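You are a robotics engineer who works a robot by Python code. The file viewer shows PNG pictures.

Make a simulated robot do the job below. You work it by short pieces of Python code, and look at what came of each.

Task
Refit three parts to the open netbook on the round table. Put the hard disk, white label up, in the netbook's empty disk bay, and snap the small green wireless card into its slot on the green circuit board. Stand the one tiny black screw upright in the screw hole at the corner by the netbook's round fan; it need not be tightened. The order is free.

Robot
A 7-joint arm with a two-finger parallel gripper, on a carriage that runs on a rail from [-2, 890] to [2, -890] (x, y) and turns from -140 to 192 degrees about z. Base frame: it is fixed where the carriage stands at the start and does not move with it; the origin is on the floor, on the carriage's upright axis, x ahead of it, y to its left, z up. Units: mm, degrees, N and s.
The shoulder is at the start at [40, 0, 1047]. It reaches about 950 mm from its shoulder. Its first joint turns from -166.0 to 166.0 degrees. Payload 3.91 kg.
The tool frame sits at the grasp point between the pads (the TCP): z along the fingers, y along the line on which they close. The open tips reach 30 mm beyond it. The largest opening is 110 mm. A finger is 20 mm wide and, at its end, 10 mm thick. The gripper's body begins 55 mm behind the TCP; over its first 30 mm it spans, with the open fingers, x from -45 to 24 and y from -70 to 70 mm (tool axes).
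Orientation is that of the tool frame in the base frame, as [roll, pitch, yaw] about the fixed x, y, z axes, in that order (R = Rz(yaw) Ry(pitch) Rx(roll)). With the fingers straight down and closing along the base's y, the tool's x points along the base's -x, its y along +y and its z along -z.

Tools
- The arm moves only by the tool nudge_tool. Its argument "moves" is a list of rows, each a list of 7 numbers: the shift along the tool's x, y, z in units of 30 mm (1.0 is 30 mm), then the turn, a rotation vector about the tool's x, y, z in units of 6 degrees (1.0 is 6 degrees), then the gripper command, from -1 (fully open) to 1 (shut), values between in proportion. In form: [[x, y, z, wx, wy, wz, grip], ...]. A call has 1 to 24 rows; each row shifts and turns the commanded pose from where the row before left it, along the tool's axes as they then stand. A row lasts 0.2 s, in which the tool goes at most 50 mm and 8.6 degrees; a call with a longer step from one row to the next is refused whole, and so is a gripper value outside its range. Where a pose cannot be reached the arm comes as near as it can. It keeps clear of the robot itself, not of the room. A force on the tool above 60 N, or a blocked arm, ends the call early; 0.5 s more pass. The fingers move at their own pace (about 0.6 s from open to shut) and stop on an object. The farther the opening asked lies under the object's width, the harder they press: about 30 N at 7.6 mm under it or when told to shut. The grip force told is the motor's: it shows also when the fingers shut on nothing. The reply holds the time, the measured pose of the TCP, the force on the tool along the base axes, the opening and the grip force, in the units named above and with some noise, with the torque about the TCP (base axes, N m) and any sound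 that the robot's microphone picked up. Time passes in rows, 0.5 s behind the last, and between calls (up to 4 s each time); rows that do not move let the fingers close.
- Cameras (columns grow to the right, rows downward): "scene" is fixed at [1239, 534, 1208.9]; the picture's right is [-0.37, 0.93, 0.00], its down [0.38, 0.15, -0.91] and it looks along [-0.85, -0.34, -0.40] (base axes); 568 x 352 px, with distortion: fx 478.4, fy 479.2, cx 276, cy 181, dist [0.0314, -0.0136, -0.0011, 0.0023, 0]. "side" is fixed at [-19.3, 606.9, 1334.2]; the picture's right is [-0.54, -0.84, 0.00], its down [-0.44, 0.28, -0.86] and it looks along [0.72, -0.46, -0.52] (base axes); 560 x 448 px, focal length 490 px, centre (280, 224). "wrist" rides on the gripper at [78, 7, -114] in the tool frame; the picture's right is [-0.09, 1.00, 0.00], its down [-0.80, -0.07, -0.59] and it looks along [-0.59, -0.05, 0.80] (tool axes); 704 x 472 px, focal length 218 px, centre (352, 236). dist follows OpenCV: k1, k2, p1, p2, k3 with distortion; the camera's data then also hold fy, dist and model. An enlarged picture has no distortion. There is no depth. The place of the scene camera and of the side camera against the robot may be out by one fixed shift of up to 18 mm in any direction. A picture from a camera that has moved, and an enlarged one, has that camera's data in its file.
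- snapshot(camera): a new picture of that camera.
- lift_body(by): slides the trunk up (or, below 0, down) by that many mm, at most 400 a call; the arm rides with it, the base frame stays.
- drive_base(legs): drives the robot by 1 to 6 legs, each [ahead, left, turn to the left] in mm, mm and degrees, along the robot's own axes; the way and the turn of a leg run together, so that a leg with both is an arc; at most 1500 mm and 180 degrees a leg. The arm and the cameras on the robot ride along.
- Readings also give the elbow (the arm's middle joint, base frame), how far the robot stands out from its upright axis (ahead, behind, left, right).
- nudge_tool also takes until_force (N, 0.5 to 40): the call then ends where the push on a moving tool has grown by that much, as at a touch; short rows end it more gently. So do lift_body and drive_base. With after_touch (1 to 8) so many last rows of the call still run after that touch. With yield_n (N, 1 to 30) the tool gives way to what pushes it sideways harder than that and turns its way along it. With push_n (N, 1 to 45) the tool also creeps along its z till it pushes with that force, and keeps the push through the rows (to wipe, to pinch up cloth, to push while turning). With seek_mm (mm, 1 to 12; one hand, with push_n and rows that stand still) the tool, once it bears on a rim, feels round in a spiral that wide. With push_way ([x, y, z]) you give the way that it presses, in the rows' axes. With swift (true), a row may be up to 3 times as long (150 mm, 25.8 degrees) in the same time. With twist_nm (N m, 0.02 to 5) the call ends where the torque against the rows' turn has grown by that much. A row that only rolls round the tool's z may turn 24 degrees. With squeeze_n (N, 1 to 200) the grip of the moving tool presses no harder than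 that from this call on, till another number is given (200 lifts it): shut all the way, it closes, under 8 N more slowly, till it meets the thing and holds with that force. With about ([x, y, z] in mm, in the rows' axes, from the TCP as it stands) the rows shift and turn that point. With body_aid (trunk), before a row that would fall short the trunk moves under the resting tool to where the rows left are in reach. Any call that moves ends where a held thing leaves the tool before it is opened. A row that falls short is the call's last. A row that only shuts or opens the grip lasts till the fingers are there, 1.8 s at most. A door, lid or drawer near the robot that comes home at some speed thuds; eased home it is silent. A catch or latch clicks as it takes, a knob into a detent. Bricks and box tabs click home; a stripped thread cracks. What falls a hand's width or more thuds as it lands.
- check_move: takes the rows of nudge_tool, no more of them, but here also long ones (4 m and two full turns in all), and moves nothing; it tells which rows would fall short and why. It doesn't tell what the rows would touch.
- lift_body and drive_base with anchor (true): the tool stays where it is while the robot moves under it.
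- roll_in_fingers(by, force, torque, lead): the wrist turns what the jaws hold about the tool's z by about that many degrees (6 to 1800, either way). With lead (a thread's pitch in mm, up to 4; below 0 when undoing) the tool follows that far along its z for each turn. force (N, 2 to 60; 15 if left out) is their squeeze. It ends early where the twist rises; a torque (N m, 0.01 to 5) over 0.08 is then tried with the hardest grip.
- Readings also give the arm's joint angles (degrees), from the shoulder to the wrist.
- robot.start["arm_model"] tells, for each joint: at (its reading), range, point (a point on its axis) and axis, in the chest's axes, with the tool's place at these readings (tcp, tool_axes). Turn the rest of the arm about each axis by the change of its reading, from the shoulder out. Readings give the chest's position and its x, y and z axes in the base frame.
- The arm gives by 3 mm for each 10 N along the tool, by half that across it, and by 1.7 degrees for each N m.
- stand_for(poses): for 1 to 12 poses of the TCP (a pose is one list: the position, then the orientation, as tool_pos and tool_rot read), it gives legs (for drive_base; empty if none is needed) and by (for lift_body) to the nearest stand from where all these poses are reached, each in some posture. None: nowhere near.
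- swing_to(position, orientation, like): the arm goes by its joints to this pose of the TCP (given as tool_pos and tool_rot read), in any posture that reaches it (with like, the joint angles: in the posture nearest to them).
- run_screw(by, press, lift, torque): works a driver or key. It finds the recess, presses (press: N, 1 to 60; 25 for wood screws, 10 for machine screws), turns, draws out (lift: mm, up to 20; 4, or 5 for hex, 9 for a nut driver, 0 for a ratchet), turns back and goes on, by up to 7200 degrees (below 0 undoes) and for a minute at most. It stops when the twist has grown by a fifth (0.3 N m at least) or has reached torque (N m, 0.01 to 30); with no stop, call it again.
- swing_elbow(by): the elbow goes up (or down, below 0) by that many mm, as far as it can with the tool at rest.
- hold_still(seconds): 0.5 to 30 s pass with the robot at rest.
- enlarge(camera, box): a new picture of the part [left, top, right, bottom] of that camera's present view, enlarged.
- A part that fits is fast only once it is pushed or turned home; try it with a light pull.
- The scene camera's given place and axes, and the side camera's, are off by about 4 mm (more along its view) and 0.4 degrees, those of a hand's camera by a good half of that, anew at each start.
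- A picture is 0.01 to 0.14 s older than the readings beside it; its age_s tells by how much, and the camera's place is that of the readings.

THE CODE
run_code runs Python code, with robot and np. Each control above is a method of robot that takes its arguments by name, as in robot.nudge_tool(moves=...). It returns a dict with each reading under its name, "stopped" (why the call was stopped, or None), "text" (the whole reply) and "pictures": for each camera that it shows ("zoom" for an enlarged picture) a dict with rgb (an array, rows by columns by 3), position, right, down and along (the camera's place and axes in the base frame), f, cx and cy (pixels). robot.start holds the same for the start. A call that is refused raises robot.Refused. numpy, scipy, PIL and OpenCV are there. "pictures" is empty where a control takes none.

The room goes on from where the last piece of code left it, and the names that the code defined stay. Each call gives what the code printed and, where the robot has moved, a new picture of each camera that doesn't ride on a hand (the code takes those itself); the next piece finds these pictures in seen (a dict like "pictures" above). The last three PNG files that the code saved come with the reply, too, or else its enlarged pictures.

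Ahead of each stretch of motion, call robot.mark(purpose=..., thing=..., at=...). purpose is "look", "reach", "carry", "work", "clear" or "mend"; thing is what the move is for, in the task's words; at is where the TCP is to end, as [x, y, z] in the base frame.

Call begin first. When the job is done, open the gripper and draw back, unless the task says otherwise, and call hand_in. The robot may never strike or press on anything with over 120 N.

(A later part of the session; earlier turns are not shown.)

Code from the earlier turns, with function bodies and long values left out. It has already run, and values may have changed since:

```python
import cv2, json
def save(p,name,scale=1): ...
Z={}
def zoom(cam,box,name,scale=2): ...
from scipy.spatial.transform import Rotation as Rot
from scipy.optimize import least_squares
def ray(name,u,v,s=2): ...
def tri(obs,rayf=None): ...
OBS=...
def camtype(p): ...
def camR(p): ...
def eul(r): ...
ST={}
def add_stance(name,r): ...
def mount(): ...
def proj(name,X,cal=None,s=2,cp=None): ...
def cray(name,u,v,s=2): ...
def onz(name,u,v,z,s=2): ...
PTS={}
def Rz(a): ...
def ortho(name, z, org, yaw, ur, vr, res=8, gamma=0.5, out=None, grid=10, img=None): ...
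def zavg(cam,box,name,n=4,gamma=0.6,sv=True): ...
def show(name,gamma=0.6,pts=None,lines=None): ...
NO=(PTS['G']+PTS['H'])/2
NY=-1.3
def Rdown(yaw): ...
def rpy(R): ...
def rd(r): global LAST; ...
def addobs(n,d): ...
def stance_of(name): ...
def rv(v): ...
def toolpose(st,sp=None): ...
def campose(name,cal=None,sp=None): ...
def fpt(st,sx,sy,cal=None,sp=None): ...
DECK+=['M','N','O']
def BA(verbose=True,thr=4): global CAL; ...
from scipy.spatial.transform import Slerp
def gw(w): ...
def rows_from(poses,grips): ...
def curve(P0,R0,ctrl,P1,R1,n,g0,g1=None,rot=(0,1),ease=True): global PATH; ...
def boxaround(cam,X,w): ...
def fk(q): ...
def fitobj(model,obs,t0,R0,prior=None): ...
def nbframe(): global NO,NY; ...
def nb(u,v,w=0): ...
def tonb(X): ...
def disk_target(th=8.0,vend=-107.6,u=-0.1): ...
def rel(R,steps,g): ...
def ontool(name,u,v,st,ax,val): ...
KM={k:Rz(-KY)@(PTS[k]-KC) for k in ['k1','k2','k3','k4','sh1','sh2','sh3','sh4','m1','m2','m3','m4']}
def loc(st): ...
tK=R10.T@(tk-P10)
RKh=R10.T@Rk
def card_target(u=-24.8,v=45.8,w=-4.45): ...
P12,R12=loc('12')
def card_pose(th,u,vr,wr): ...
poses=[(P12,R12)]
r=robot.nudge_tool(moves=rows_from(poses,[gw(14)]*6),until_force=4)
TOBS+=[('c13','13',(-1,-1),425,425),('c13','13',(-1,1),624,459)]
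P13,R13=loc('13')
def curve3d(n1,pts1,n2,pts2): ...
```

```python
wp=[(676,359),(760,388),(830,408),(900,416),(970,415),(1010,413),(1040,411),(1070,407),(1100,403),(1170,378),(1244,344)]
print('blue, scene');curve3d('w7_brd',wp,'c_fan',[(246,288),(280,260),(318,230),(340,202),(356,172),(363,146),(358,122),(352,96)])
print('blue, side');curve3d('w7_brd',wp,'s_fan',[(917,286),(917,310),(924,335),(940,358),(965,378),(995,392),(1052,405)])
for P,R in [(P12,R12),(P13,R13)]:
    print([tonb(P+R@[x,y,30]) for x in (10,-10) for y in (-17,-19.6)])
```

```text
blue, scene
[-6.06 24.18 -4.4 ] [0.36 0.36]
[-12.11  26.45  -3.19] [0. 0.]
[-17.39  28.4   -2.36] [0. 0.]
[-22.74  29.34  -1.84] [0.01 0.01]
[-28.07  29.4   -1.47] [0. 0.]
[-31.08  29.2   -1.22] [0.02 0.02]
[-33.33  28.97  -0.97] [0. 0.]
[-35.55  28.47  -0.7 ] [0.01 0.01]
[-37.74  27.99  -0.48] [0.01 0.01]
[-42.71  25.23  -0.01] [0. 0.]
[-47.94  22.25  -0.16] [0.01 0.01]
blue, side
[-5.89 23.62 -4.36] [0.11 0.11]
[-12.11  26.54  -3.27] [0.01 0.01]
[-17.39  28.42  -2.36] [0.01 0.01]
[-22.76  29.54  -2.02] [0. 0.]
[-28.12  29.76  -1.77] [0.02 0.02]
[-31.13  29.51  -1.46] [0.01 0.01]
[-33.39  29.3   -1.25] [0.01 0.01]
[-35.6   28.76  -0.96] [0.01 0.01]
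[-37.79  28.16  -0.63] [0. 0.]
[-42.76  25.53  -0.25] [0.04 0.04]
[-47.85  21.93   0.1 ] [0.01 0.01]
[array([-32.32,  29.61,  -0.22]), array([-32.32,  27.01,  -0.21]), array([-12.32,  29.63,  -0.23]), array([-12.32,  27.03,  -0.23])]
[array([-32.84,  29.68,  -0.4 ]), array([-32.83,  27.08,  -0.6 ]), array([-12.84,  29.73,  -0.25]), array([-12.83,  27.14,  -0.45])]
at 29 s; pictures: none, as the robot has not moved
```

```python
PT,RT=card_target(u=-24.65,v=47.05,w=0.1)
Pc=P13+[-0.15,0.27,-0.85]
sl=Slerp([0,1],Rot.from_matrix([R13,RT]));poses=[(Pc,R13)]
e0=Pc+R13@[0,-17,30];e1=PT+RT@[0,-17,30]
for s,up in [(0.15,1.2),(0.5,0.9),(0.85,0.4),(1,0)]:
    R=sl(s).as_matrix();poses.append((e0+(e1-e0)*s+[0,0,up]-R@[0,-17,30],R))
robot.mark(purpose='mend',thing='wireless card',at=[float(a) for a in PT])
r=robot.nudge_tool(moves=rows_from(poses,[gw(14)]*4));rd(r)
p=add_stance('14',r)
zavg('wrist',[270,140,510,301],'w14',gamma=.5)
zavg('scene',boxaround('scene',nb(-25,47,3),70),'c14')
```

```text
clock: 30.0
tool_pos: [630.2, 312.8, 797.2]
tool_rot: [179.2, 0.2, 179.0]
wrist_force: [1.1, -0.9, 3.8]
wrist_torque: [-0.16, -0.03, 0.02]
grip_width: 19.2
grasp_force: 18.1
joint angles: [-1.2, 52.4, -0.3, 86.2, 1.6, 41.1, 0.9]
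elbow: [365.7, 305.5, 1248.3]
joints allow a turn about the tool's z of: [210.0, -210.0]
trunk travel left (down, up): [-492.0, 98.0]
robot x, y, heading: [2.5, 301.5, -0.2]
stands out: [677.0, 209.0, 801.0, 1400.0]
chest position: [-1.5, 299.3, 1046.9]
chest axes: [[1.0, -0.0015, 0.0001], [0.0015, 1.0, 0.0002], [-0.0001, -0.0002, 1.0]]
mount [  77.81    7.33 -113.98] [-27.66 -30.19  91.62]
at 30 s; pictures: scene, side, w14.png, c14.png
```

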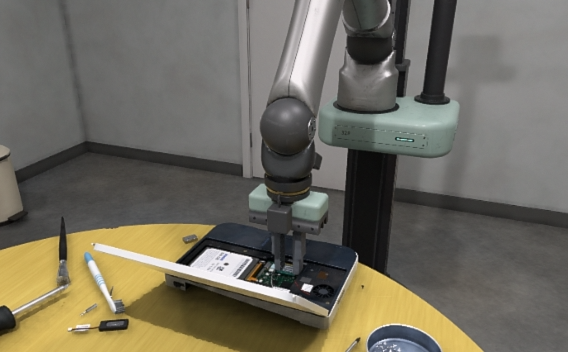

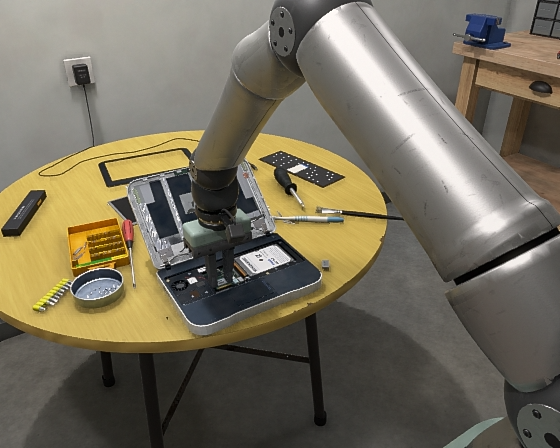

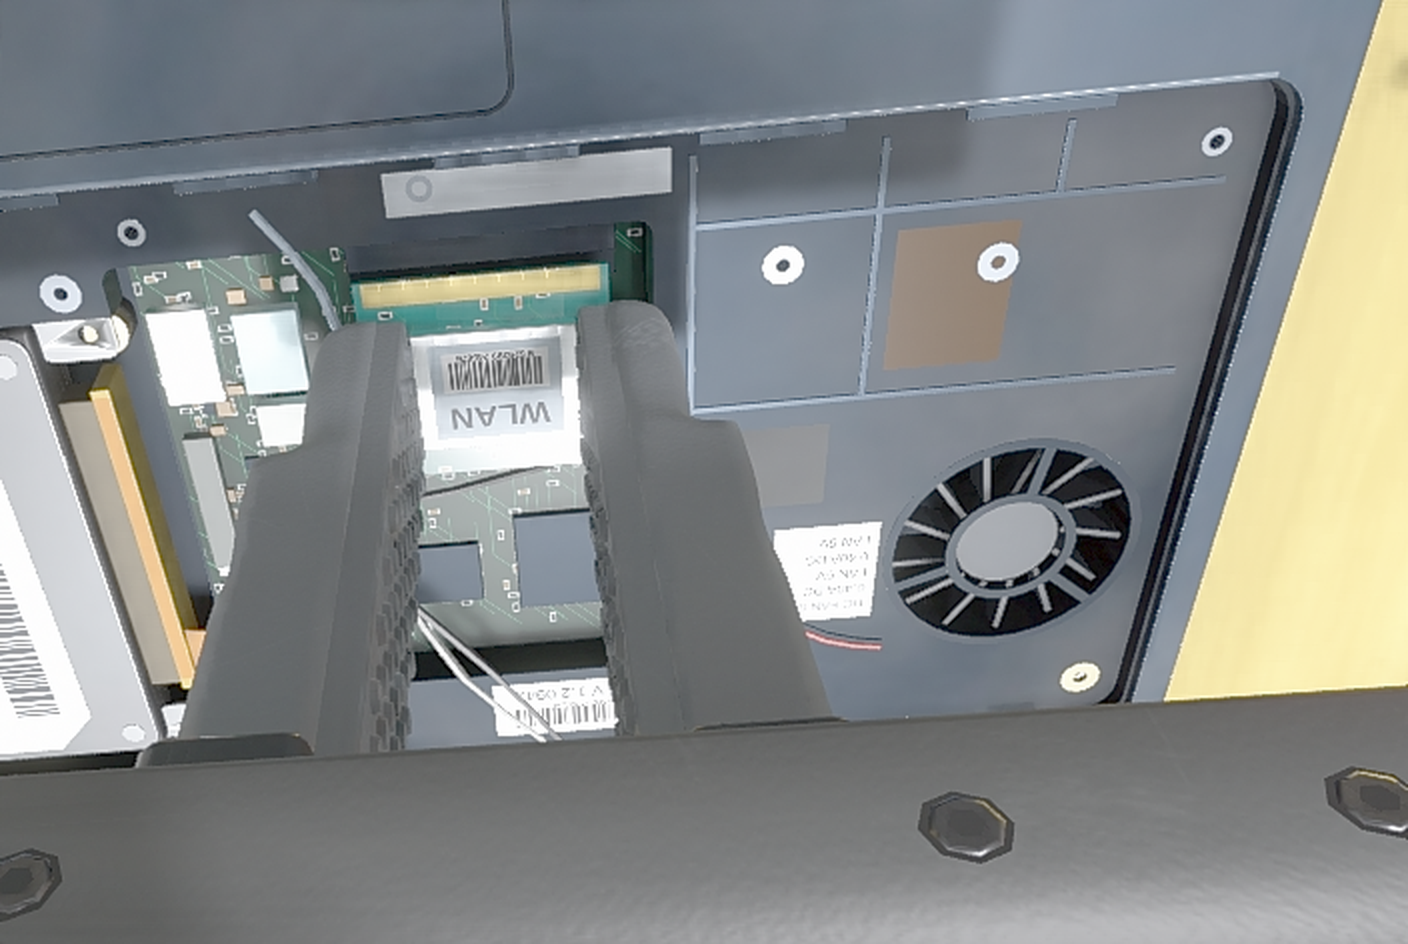

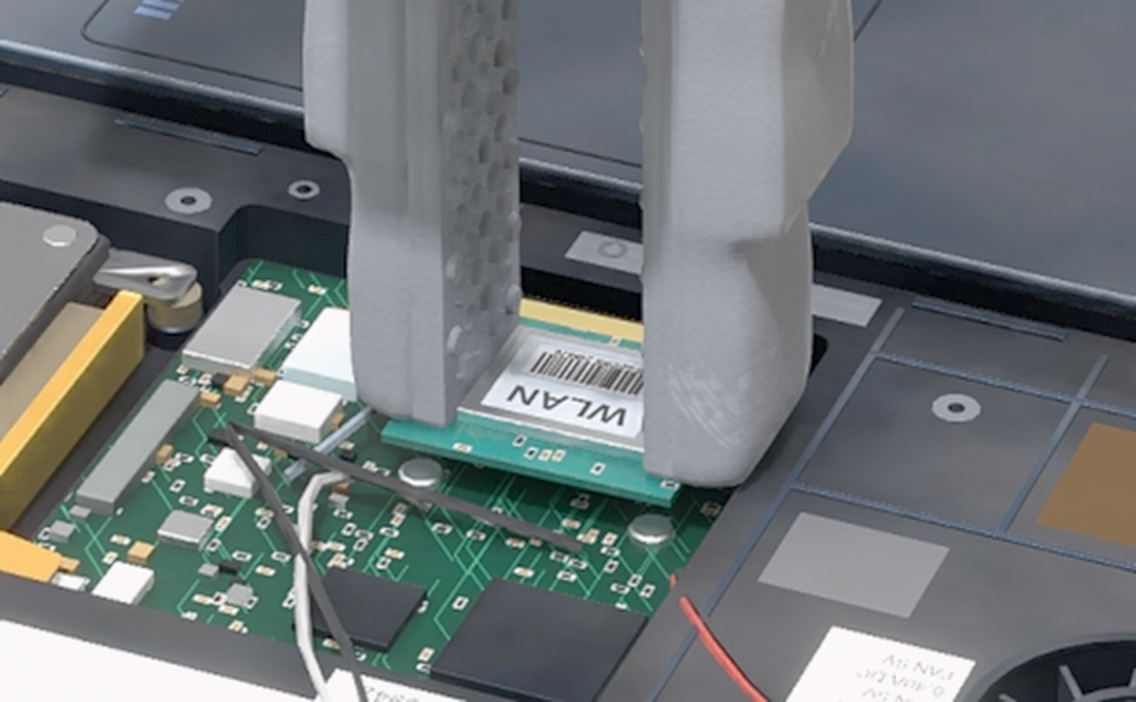

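```python
NK=DECK+['G','H','hole','post1','post2','f1','f3']
NM={k:tonb(PTS[k]) for k in NK};NO0=NO.copy();NY0=NY
def gray(n): return np.asarray(Z[n]['rgb'],np.float32).mean(2)
def shift_between(n0,n1,uv,hw=14,sr=14):
    a=gray(n0);b=gray(n1);u,v=int(uv[0]/2),int(uv[1]/2)
    T=cv2.resize(a[v-hw:v+hw,u-hw:u+hw],None,fx=8,fy=8,interpolation=cv2.INTER_CUBIC);S=cv2.resize(b[v-hw-sr:v+hw+sr,u-hw-sr:u+hw+sr],None,fx=8,fy=8,interpolation=cv2.INTER_CUBIC)
    m=cv2.matchTemplate(S,T,cv2.TM_CCOEFF_NORMED);_,mx,_,l=cv2.minMaxLoc(m);return (np.array(l)/8-sr)*2,mx
def refit_nb(obs):
    global NO,NY
    def res(x): return np.concatenate([proj(n,NO0+[x[0],x[1],0]+Rz(NY0+x[2])@NM[k])-uv for n,d in obs.items() for k,uv in d.items()])
    s=least_squares(res,np.zeros(3));print('netbook moved',s.x,'rms',np.sqrt(np.mean(s.fun**2)))
    NO=NO0+[s.x[0],s.x[1],0];NY=NY0+s.x[2]
    for k in NK: PTS[k]=nb(*NM[k])
def track_nb(pairs):
    obs={}
    for n0,n1,ks in pairs:
        for k in ks:
            uv=proj(n0,NO0+Rz(NY0)@NM[k])
            try: d,m=shift_between(n0,n1,uv,sr=8)
            except Exception as e: continue
            print(n1,k,d,round(m,2))
            if m>.85: obs.setdefault(n1,{})[k]=uv+d
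    refit_nb(obs)
zavg('side',boxaround('side',nb(-25,47,3),60),'s14');zavg('side',[160,266,210,306],'s14h',sv=False);zavg('side',[220,232,310,304],'s14b',sv=False)
track_nb([('c11','c14','EFK'),('s11','s14','EFKJ'),('s_hole','s14h',['hole','L','J']),('s_bay','s14b','ABCDM')])
addobs('w14',dict(E=(60.5,293.5),F=(131.5,232.5),K=(782.5,265),J=(998,262),L=(1217,141),hole=(1080,677)))
TOBS+=[('c14','14',(-1,-1),446,426),('c14','14',(-1,1),644,471)]
P14,R14=loc('14')
print('card',tonb(P14+R14@tK),rpy(Rz(-NY)@R14@RKh),'fingers',tonb(P14+R14@[0,19.6,30]),tonb(P14+R14@[10,-19.6,30]))
```

```text
c14 E [ 7.75 -0.75] 0.99
c14 F [ 7.5 -1. ] 0.99
c14 K [ 8. -1.] 0.99
s14 E [-3.5  4.5] 0.99
s14 F [-3.5  4.5] 0.96
s14 K [-4.5  5. ] 0.99
s14 J [-4.5   4.75] 0.99
s14h hole [-5.5   5.25] 0.99
s14h L [-6.    6.25] 0.98
s14h J [-5.5  6. ] 0.99
s14b A [-2.25  2.75] 0.96
s14b B [-4.  1.] 0.69
s14b C [-1.25  3.75] 0.18
s14b D [-1.25  2.25] 0.54
s14b M [-2.   2.5] 1.0
netbook moved [-0.44  0.66 -0.  ] rms 0.1263332203625027
loc 14 [630.46 312.43 798.32] [179.16   0.25 178.85] rms 0.5658288667442212 max 1.5930505101296126
card [-24.65  46.79   0.01] [0.9055285901857192, -0.10753054581095338, 0.012849836403565391] fingers [-23.43  67.38   0.38] [-33.41  28.18  -0.24]
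at 30 s; pictures: s14.png
```

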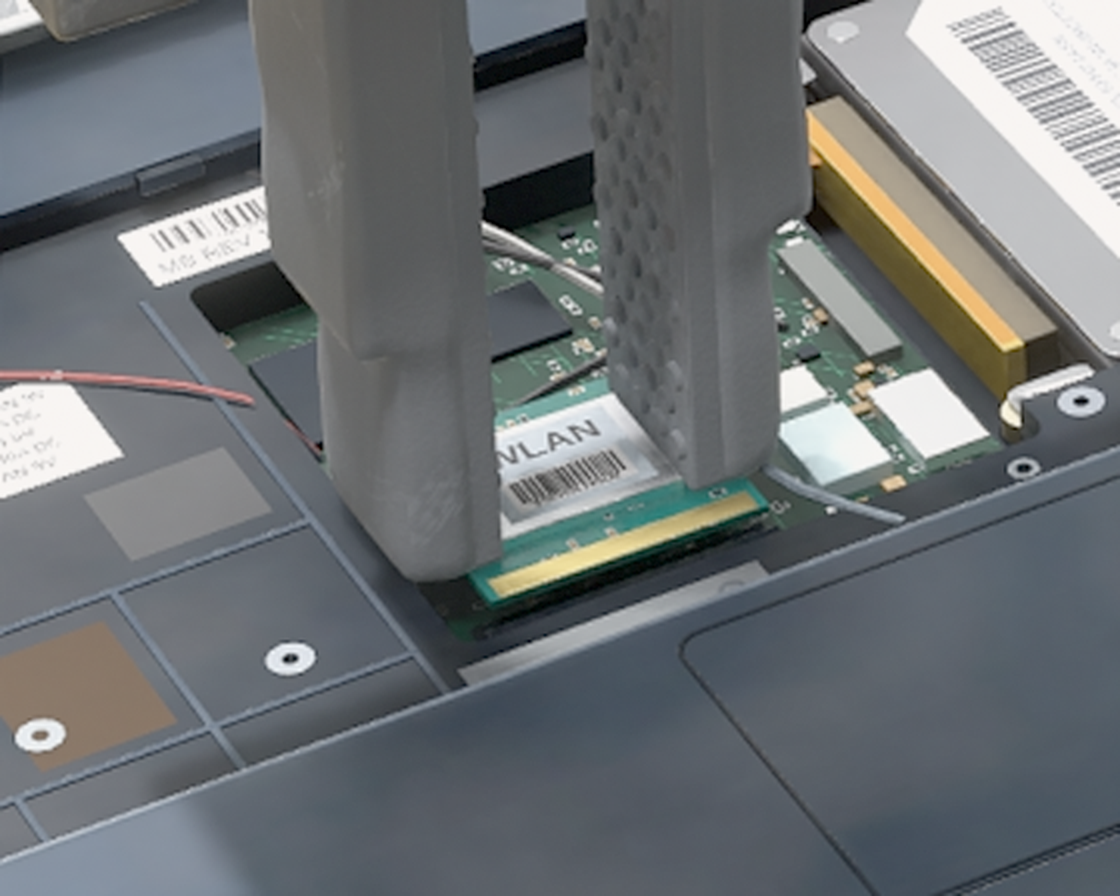

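```python
r=robot.nudge_tool(moves=rel(R14,[[0.1,0,0.8],[0,0,0.55]],gw(14)));rd(r)
p=add_stance('15',r)
zavg('wrist',[270,140,510,301],'w15',gamma=.5,sv=False)
def carry_obs(n0,n1,sr=14,hw=12):
    d={}
    for k in OBS:
        for n,u,v in OBS[k]:
            if n==n0:
                try: s,m=shift_between(n0,n1,(u,v),hw=hw,sr=sr)
                except Exception: continue
                if m>.8: d[k]=(u+s[0],v+s[1])
    addobs(n1,d);print(list(d))
carry_obs('w14','w15')
P15,R15=loc('15')
print('card',tonb(P15+R15@tK),rpy(Rz(-NY)@R15@RKh),'fingers',tonb(P15+R15@[0,19.6,30]),tonb(P15+R15@[10,-19.6,30]))
```

```text
clock: 30.7
tool_pos: [629.9, 312.1, 799.1]
tool_rot: [179.1, 0.2, 179.0]
wrist_force: [0.6, -1.0, 0.3]
wrist_torque: [-0.03, -0.03, 0.03]
grip_width: 19.2
grasp_force: 18.1
joint angles: [-1.3, 52.3, -0.3, 86.3, 1.6, 41.1, 0.9]
elbow: [364.0, 307.9, 1249.3]
joints allow a turn about the tool's z of: [210.0, -210.0]
trunk travel left (down, up): [-492.0, 98.0]
robot x, y, heading: [2.5, 301.5, -0.2]
stands out: [677.0, 209.0, 801.0, 1400.0]
chest position: [-1.4, 299.5, 1046.9]
chest axes: [[1.0, -0.0015, 0.0001], [0.0015, 1.0, 0.0], [-0.0001, 0.0, 1.0]]
mount [  77.34    8.91 -112.64] [-27.54 -30.19  91.59]
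['E', 'F', 'hole', 'J', 'K', 'L']
loc 15 [630.   313.18 798.57] [179.12   0.2  178.9 ] rms 0.4804825630307062 max 1.5428057004227527
card [-25.15  47.54   0.27] [0.9462474133850276, -0.05179211950321896, 0.0629356429676608] fingers [-23.95  68.14   0.65] [-33.89  28.93   0.01]
at 31 s; pictures: scene, side, 326_zoom.png, 327_zoom.png, 328_zoom.png
```

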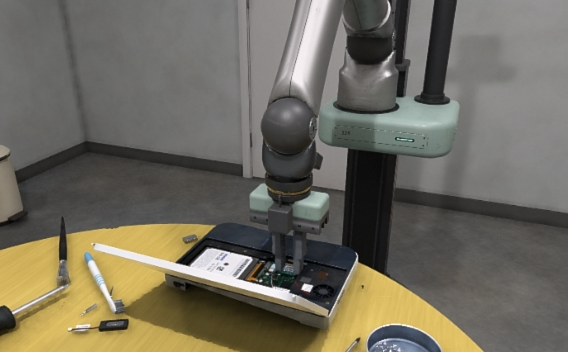

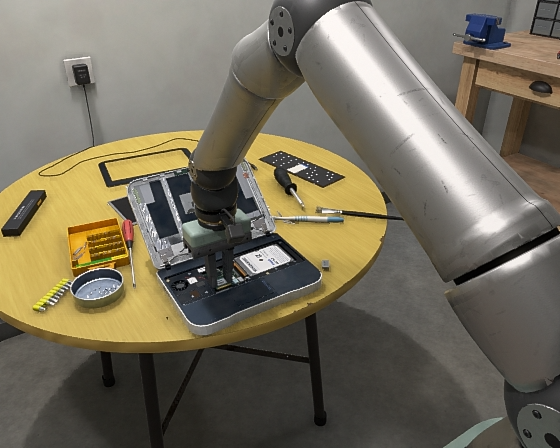

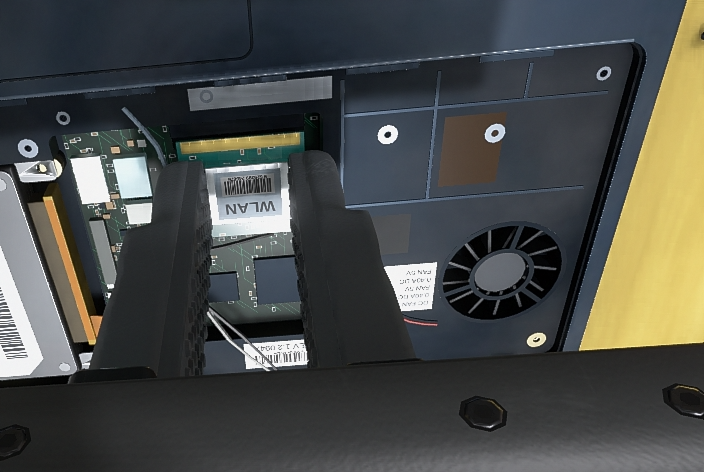

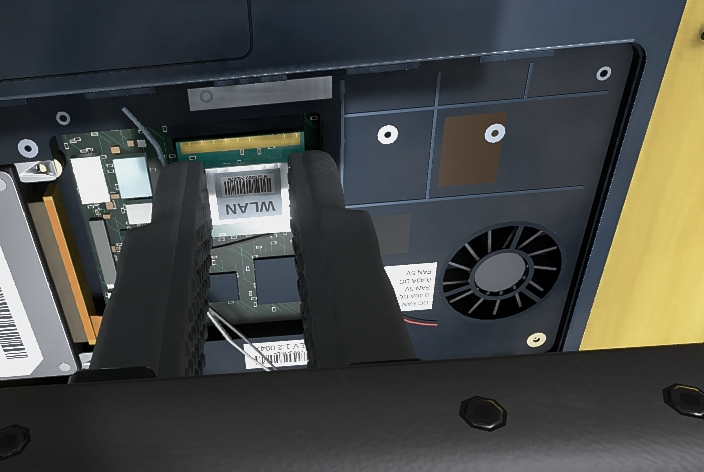

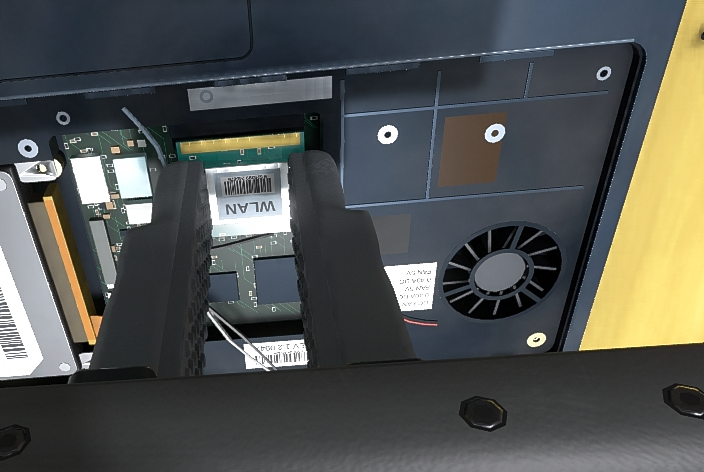

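```python
r=robot.nudge_tool(moves=rel(R15,[[0.45,-0.45,0.1]],gw(14)));rd(r)
p=add_stance('16',r)
zavg('wrist',[270,140,510,301],'w16',gamma=.5,sv=False)
carry_obs('w14','w16')
P16,R16=loc('16')
print('card',tonb(P16+R16@tK),rpy(Rz(-NY)@R16@RKh),'fingers',tonb(P16+R16@[0,19.6,30]),tonb(P16+R16@[10,-19.6,30]))
zavg('scene',boxaround('scene',nb(-25,47,3),70),'c16')
```

```text
clock: 30.9
tool_pos: [629.9, 312.2, 799.0]
tool_rot: [179.1, 0.2, 179.0]
wrist_force: [1.4, -0.6, 1.0]
wrist_torque: [-0.04, 0.0, -0.03]
grip_width: 19.2
grasp_force: 17.3
joint angles: [-1.3, 52.3, -0.3, 86.3, 1.6, 41.1, 0.9]
elbow: [364.0, 307.9, 1249.3]
joints allow a turn about the tool's z of: [210.0, -210.0]
trunk travel left (down, up): [-492.0, 98.0]
robot x, y, heading: [2.5, 301.5, -0.2]
stands out: [677.0, 209.0, 801.0, 1400.0]
chest position: [-1.4, 299.5, 1046.9]
chest axes: [[1.0, -0.0015, 0.0], [0.0015, 1.0, 0.0001], [0.0, -0.0001, 1.0]]
mount [  77.34    8.82 -112.75] [-27.55 -30.17  91.62]
['E', 'F', 'hole', 'J', 'K', 'L']
loc 16 [630.08 313.03 798.85] [179.11   0.2  178.92] rms 0.5729554890302786 max 1.1801846613631943
card [-25.07  47.39   0.54] [0.9496131225011898, -0.05287175914788315, 0.08594377948506086] fingers [-23.88  67.99   0.93] [-33.8   28.78   0.29]
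at 31 s; pictures: scene, side, c16.png
```

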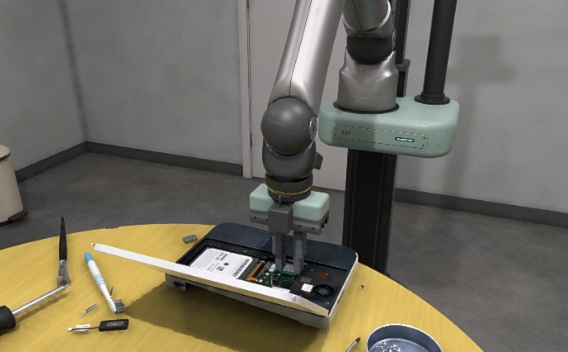

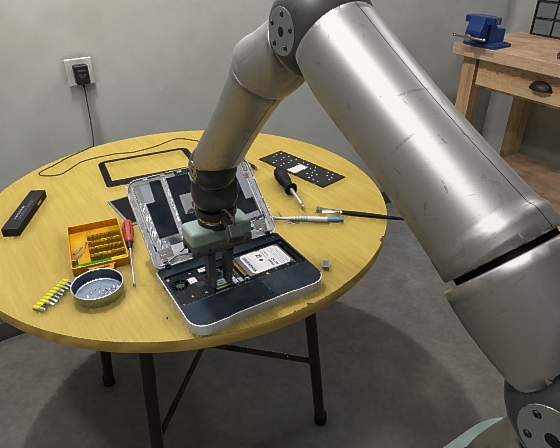

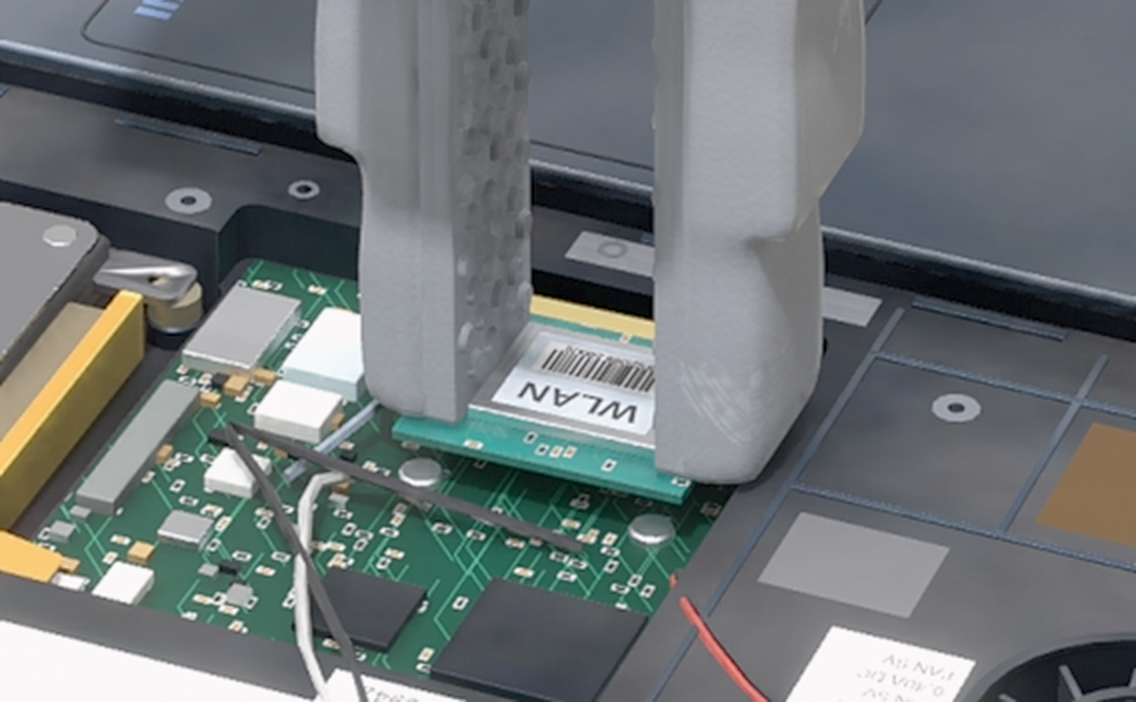

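```python
r=robot.hold_still(seconds=0.5);rd(r)
p=add_stance('17',r)
zavg('wrist',[270,140,510,301],'w17',gamma=.5,sv=False);Z['w17']['_s']='17'
carry_obs('w14','w17')
P17,R17=loc('17')
print('card',tonb(P17+R17@tK),rpy(Rz(-NY)@R17@RKh),'fingers',tonb(P17+R17@[0,19.6,30]),tonb(P17+R17@[10,-19.6,30]))
zavg('scene',boxaround('scene',nb(-25,47,3),70),'c17');print(shift_between('c16','c17',(570,400)),shift_between('c14','c17',(570,400)))
```

```text
clock: 31.4
tool_pos: [629.9, 312.2, 799.0]
tool_rot: [179.1, 0.2, 179.0]
wrist_force: [0.9, 0.0, 0.4]
mean force: [0.57, -0.85, 0.79]
wrist_torque: [-0.02, -0.03, 0.0]
grip_width: 19.2
grasp_force: 18.5
joint angles: [-1.3, 52.3, -0.2, 86.3, 1.6, 41.1, 0.9]
elbow: [364.0, 307.9, 1249.3]
trunk travel left (down, up): [-492.0, 98.0]
robot x, y, heading: [2.5, 301.5, -0.2]
stands out: [677.0, 209.0, 801.0, 1400.0]
chest position: [-1.4, 299.5, 1046.9]
chest axes: [[1.0, -0.0015, 0.0], [0.0015, 1.0, 0.0], [0.0, 0.0, 1.0]]
mount [  77.34    8.92 -112.74] [-27.55 -30.16  91.64]
['E', 'F', 'hole', 'J', 'K', 'L']
loc 17 [629.96 313.3  798.53] [179.09   0.18 178.88] rms 0.510514773849527 max 1.5650307801102619
card [-25.2   47.67   0.23] [0.9714140123512098, -0.038594782380165664, 0.03853150990059197] fingers [-23.99  68.27   0.62] [-33.95  29.06  -0.03]
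(array([0.5, 0. ]), 0.9961802959442139) (array([11.25, -3.25]), 0.9905298352241516)
at 31 s; pictures: scene, side, c17.png
```

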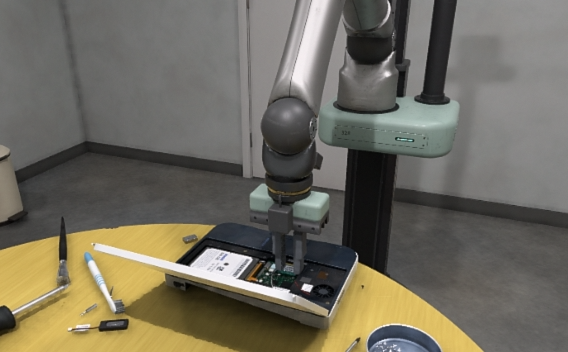

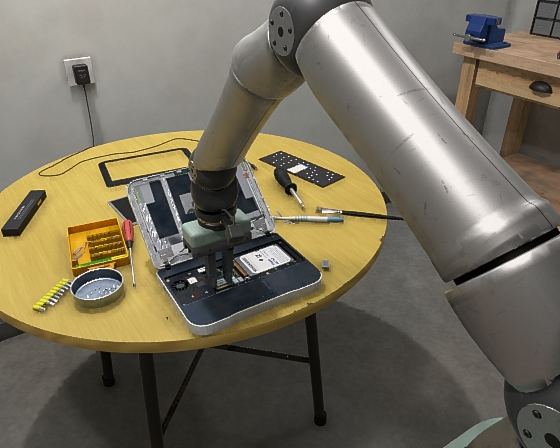

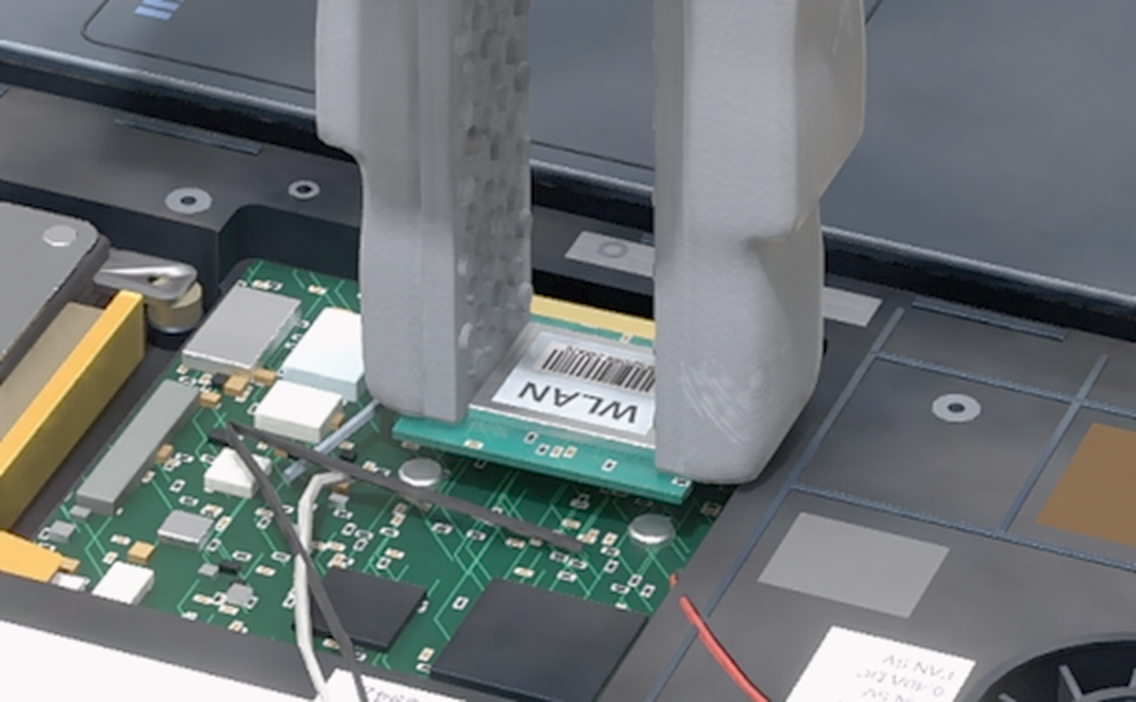

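```python
def stance_of(name):
    p=Z[name]
    for k in reversed(list(ST)):
        if np.allclose(ST[k]['cpos'],p['position'],atol=.01): return k
    raise KeyError(name)
_zavg=zavg
def zavg(cam,box,name,n=4,gamma=0.6,sv=True):
    p=_zavg(cam,box,name,n,gamma,False)
    if cam=='wrist': p['_s']=list(ST)[-1]
    if sv: show(name,gamma)
    return p
r=robot.nudge_tool(moves=rel(R15,[[0.3,-0.3,0.6],[0.3,-0.3,0.1],[0,0,0]],gw(14)));rd(r)
p=add_stance('18',r)
zavg('wrist',[270,140,510,301],'w18',gamma=.5,sv=False)
carry_obs('w14','w18')
P18,R18=loc('18')
print('card',tonb(P18+R18@tK),rpy(Rz(-NY)@R18@RKh),'fingers',tonb(P18+R18@[0,19.6,30]),tonb(P18+R18@[10,-19.6,30]))
zavg('scene',boxaround('scene',nb(-25,47,3),70),'c18');print(shift_between('c17','c18',(570,400)),shift_between('c17','c18',(955,408)))
```

```text
clock: 32.1
tool_pos: [631.4, 313.7, 799.0]
tool_rot: [179.1, 0.1, 178.7]
wrist_force: [0.2, 0.0, -0.1]
wrist_torque: [-0.01, 0.05, 0.02]
grip_width: 19.2
grasp_force: 17.4
joint angles: [-1.2, 52.5, -0.2, 86.0, 1.7, 41.3, 0.9]
elbow: [363.0, 304.2, 1248.7]
joints allow a turn about the tool's z of: [210.0, -210.0]
trunk travel left (down, up): [-492.0, 98.0]
robot x, y, heading: [2.5, 301.5, -0.2]
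stands out: [678.0, 209.0, 801.0, 1400.0]
chest position: [-1.3, 299.5, 1046.9]
chest axes: [[1.0, -0.0014, 0.0], [0.0014, 1.0, 0.0], [0.0, 0.0, 1.0]]
mount [  78.23    6.5  -112.95] [-27.78 -30.08  91.42]
['E', 'F', 'hole', 'J', 'K', 'L']
loc 18 [631.12 312.99 798.57] [179.07   0.15 178.78] rms 0.4619771879933498 max 1.0157946551411874
card [-24.05  47.41   0.27] [0.9984990706642662, -0.0075819446100479845, -0.05675464976179616] fingers [-22.81  68.     0.67] [-32.83  28.81   0.  ]
(array([-7.5 ,  5.75]), 0.9784053564071655) (array([0., 0.]), 0.9996757507324219)
at 32 s; pictures: scene, side, c18.png
```

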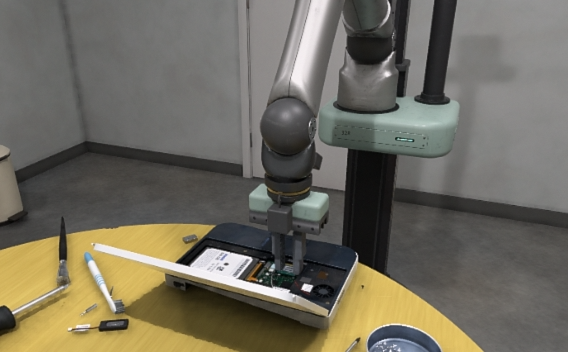

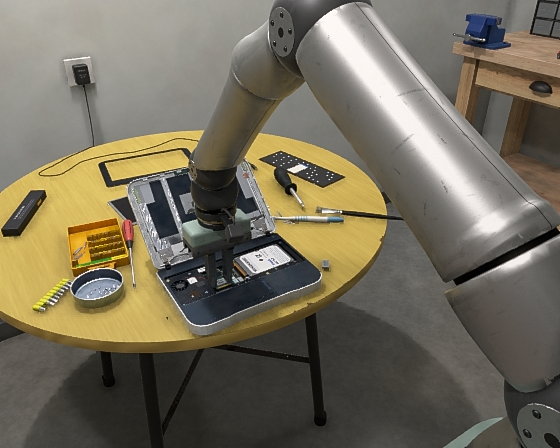

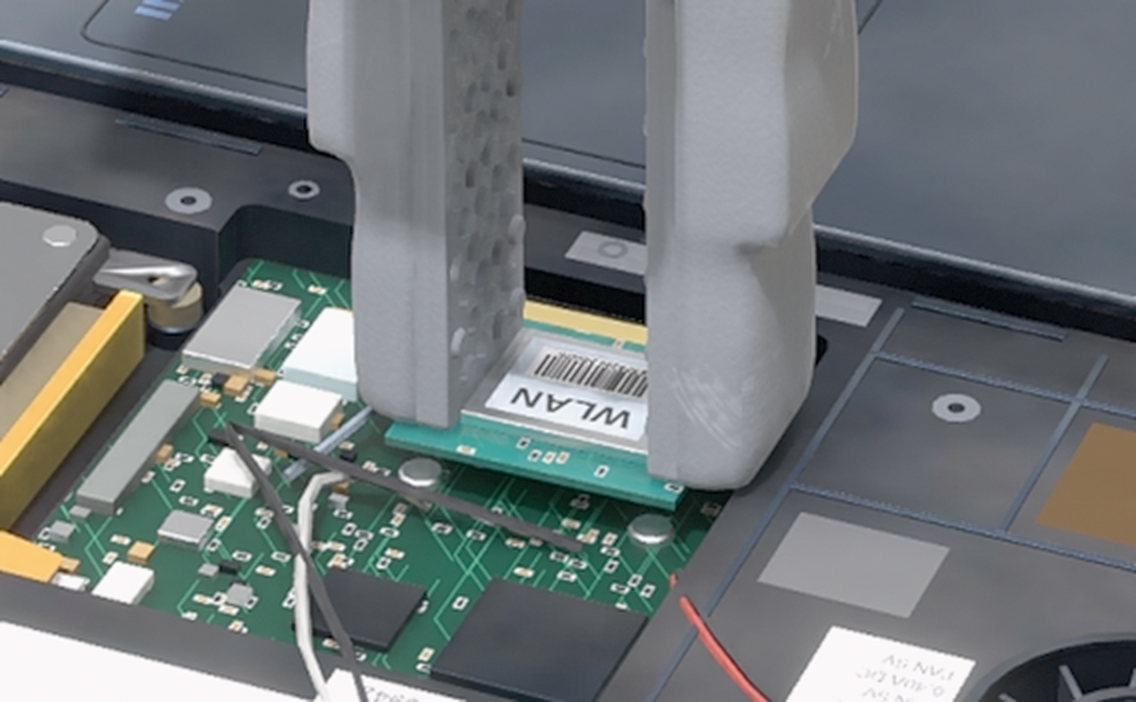

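```python
robot.mark(purpose='carry',thing='wireless card',at=[float(a) for a in P18])
r=robot.nudge_tool(moves=[[0,0,0,0,0,0,gw(18)],[0,0,0,0,0,0,gw(22)]]);rd(r)
p=add_stance('19',r)
zavg('wrist',[270,140,510,301],'w19',gamma=.5,sv=False)
carry_obs('w14','w19');P19,R19=loc('19')
zavg('wrist',[297,155,414,233],'w19b',gamma=.55)
zavg('scene',boxaround('scene',nb(-25,47,3),70),'c19')
zavg('side',boxaround('side',nb(-25,47,3),60),'s19')
```

```text
clock: 33.1
tool_pos: [631.3, 310.7, 798.4]
tool_rot: [179.1, 0.1, 178.7]
wrist_force: [-0.4, 0.6, -0.6]
mean force: [-0.09, 0.11, 0.42]
wrist_torque: [0.01, -0.03, 0.0]
grip_width: 22.1
grasp_force: 0.0
joint angles: [-1.1, 52.5, -0.1, 85.9, 1.7, 41.4, 0.8]
elbow: [365.4, 308.1, 1245.5]
joints allow a turn about the tool's z of: [210.0, -210.0]
trunk travel left (down, up): [-492.0, 98.0]
robot x, y, heading: [2.5, 301.5, -0.2]
stands out: [679.0, 209.0, 801.0, 1400.0]
chest position: [-1.3, 299.5, 1046.9]
chest axes: [[1.0, -0.0015, 0.0], [0.0015, 1.0, 0.0], [0.0, 0.0, 1.0]]
mount [  78.37    8.51 -114.22] [-27.74 -30.06  91.37]
['E', 'F', 'hole', 'J', 'K', 'L']
loc 19 [631.49 312.49 799.01] [179.03   0.15 178.78] rms 0.7009482972164918 max 2.5605759862262807
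at 33 s; pictures: scene, side, w19b.png, c19.png, s19.png
```

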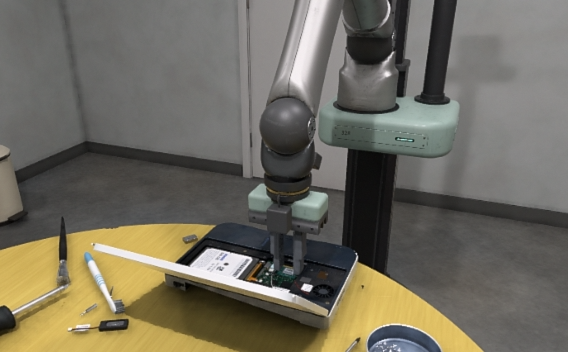

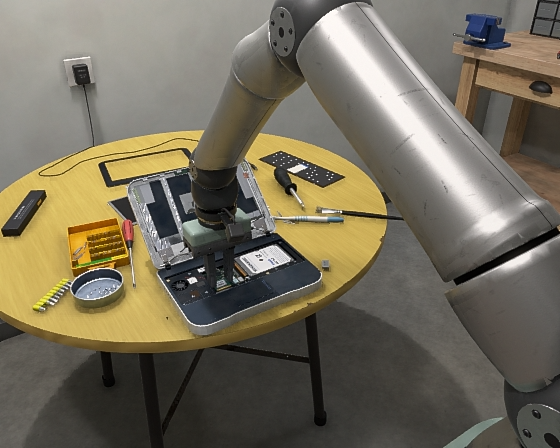

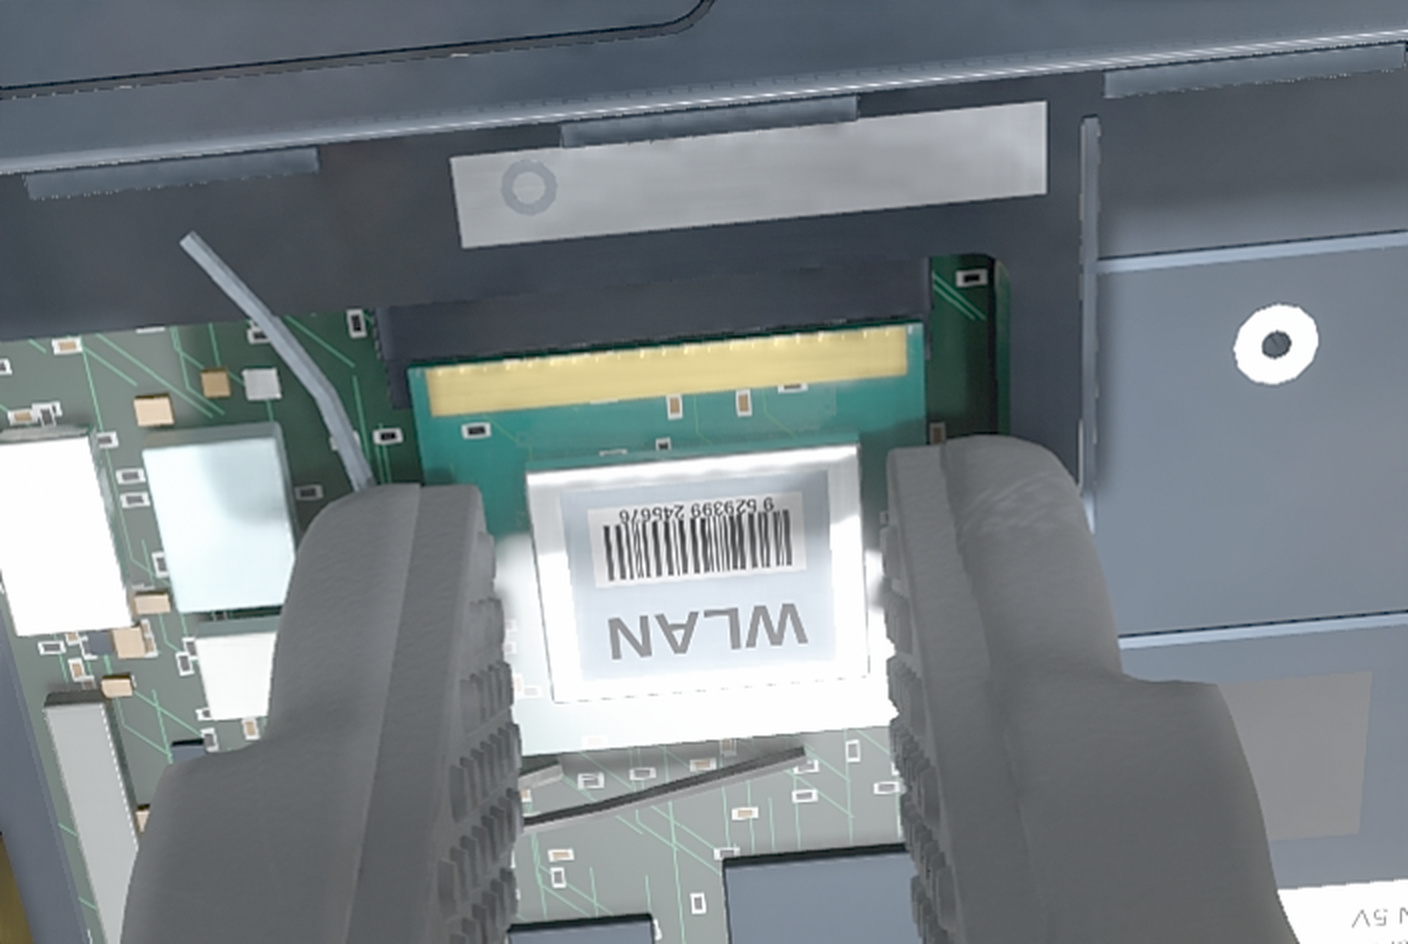

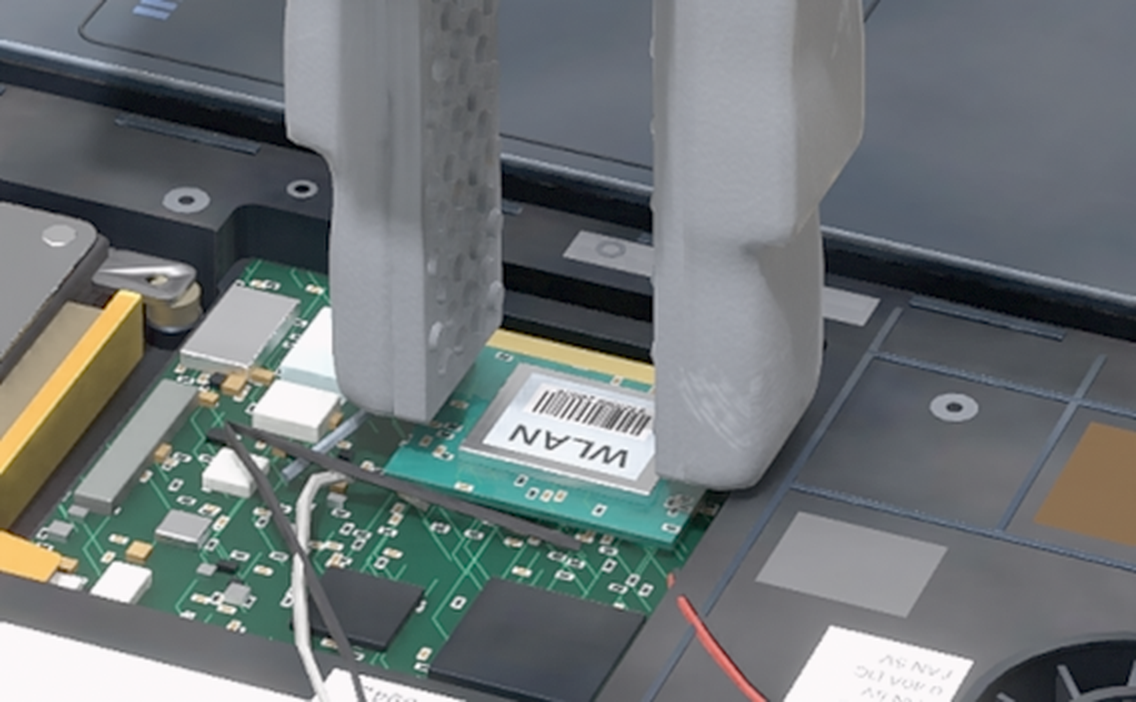

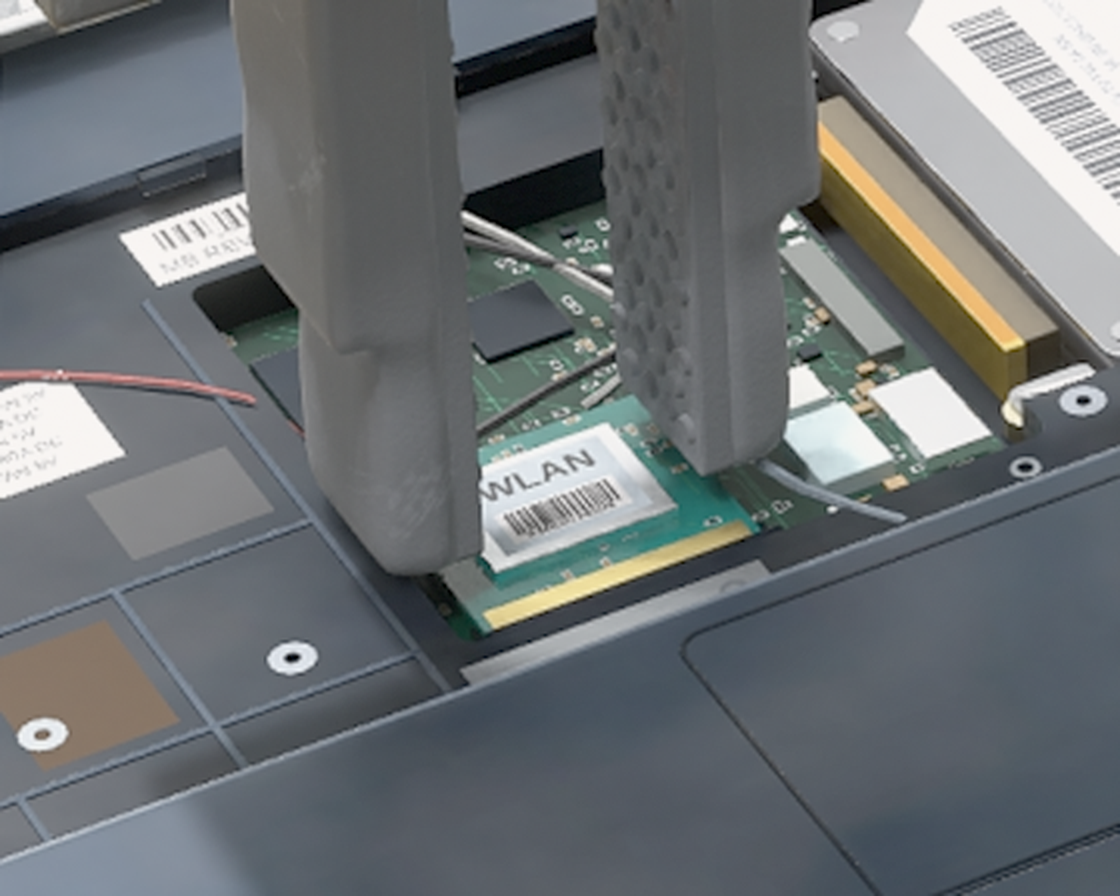

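```python
zavg('side',[160,266,210,306],'s19h',sv=False)
track_nb([('c11','c19','EFK'),('s11','s19','EFKJ'),('s_hole','s19h',['hole','L','J'])])
TOBS+=[('c19','19',(-1,-1),427,424),('c19','19',(-1,1),655,476),('s19','19',(1,1),483,553),('s19','19',(1,-1),702,475)]
P19,R19=loc('19')
obs={'w19b':dict(k2=(409,372),k1=(921,325),m1=(476,430),m2=(743,402),m4=(674,406),sh3=(527,474),sh4=(858,444),sh1=(868,676),sh2=(555,702)),'s19':dict(m1=(712,521),m2=(569,576),m4=(606,562),sh2=(609,423),sh3=(677,506),sh4=(497,574)),'c19':dict(m3=(598,508),m1=(504,356),m2=(618,380),sh3=(521,364),sh2=(461,447),sh1=(648,488))}
tk,Rk=fitobj(KM,obs,nb(-24,47,-4.4),Rz(NY))
print('card',tonb(tk),rpy(Rz(-NY)@Rk),'tips',tonb(P19+R19@[0,0,30]))
```

```text
c19 E [ 5.5  -1.25] 0.99
c19 F [ 5.5 -1.5] 0.97
c19 K [ 6.  -1.5] 1.0
s19 E [-1.75  3.75] 0.99
s19 F [-1.75  3.75] 0.95
s19 K [-2.25  4.  ] 0.99
s19 J [-2.25  4.25] 0.99
s19h hole [-3.25  4.75] 0.99
s19h L [-3.25  5.5 ] 0.98
s19h J [-3.  5.] 0.99
netbook moved [-0.43  0.46  0.01] rms 0.1235491838974883
loc 19 [631.52 312.3  798.94] [179.04   0.15 178.79] rms 0.599007597011889 max 2.288717602657861
fit rms 5.7525316485507325
card [-23.93  47.37  -4.25] [0.7116151176347679, 0.07289561255655504, 0.3023120775068767] tips [-22.41  47.95   0.72]
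at 33 s; pictures: 383_zoom.png, 384_zoom.png, 385_zoom.png
```

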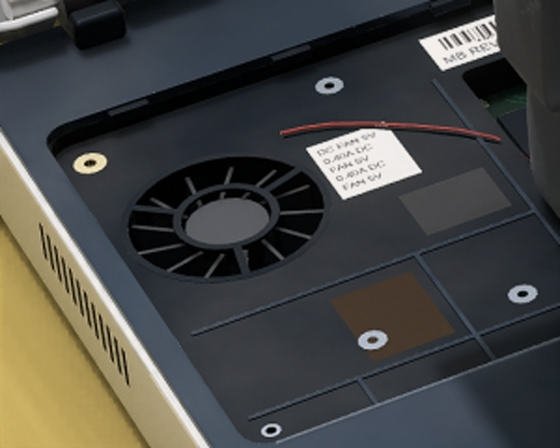

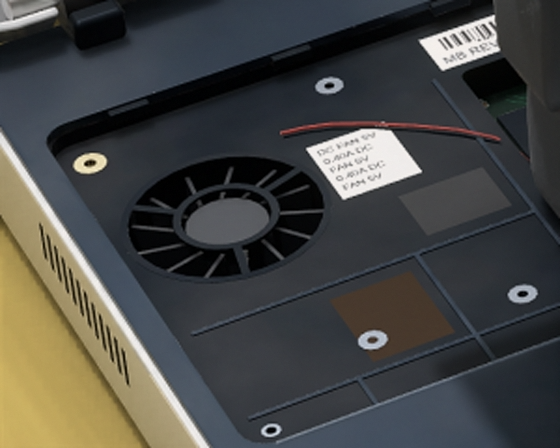

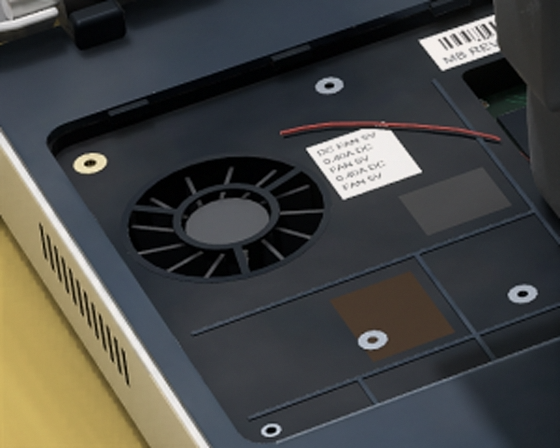

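```python
for n,d in obs.items():
    for k,uv in list(d.items()):
        e=proj(n,tk+Rk@KM[k])-uv
        if np.linalg.norm(e)>9: print(n,k,e);del d[k]
tk,Rk=fitobj(KM,obs,tk,Rk)
print('card',tonb(tk),rpy(Rz(-NY)@Rk));show('c19',.5,pts=[tk+Rk@KM[k] for k in KM])
```

```text
c19 m2 [34.77  8.95]
fit rms 1.1464261620047305
card [-23.93  47.44  -4.29] [0.16652413530938037, -0.2838554069524008, 0.024728285241595756]
at 33 s; pictures: c19.png
```

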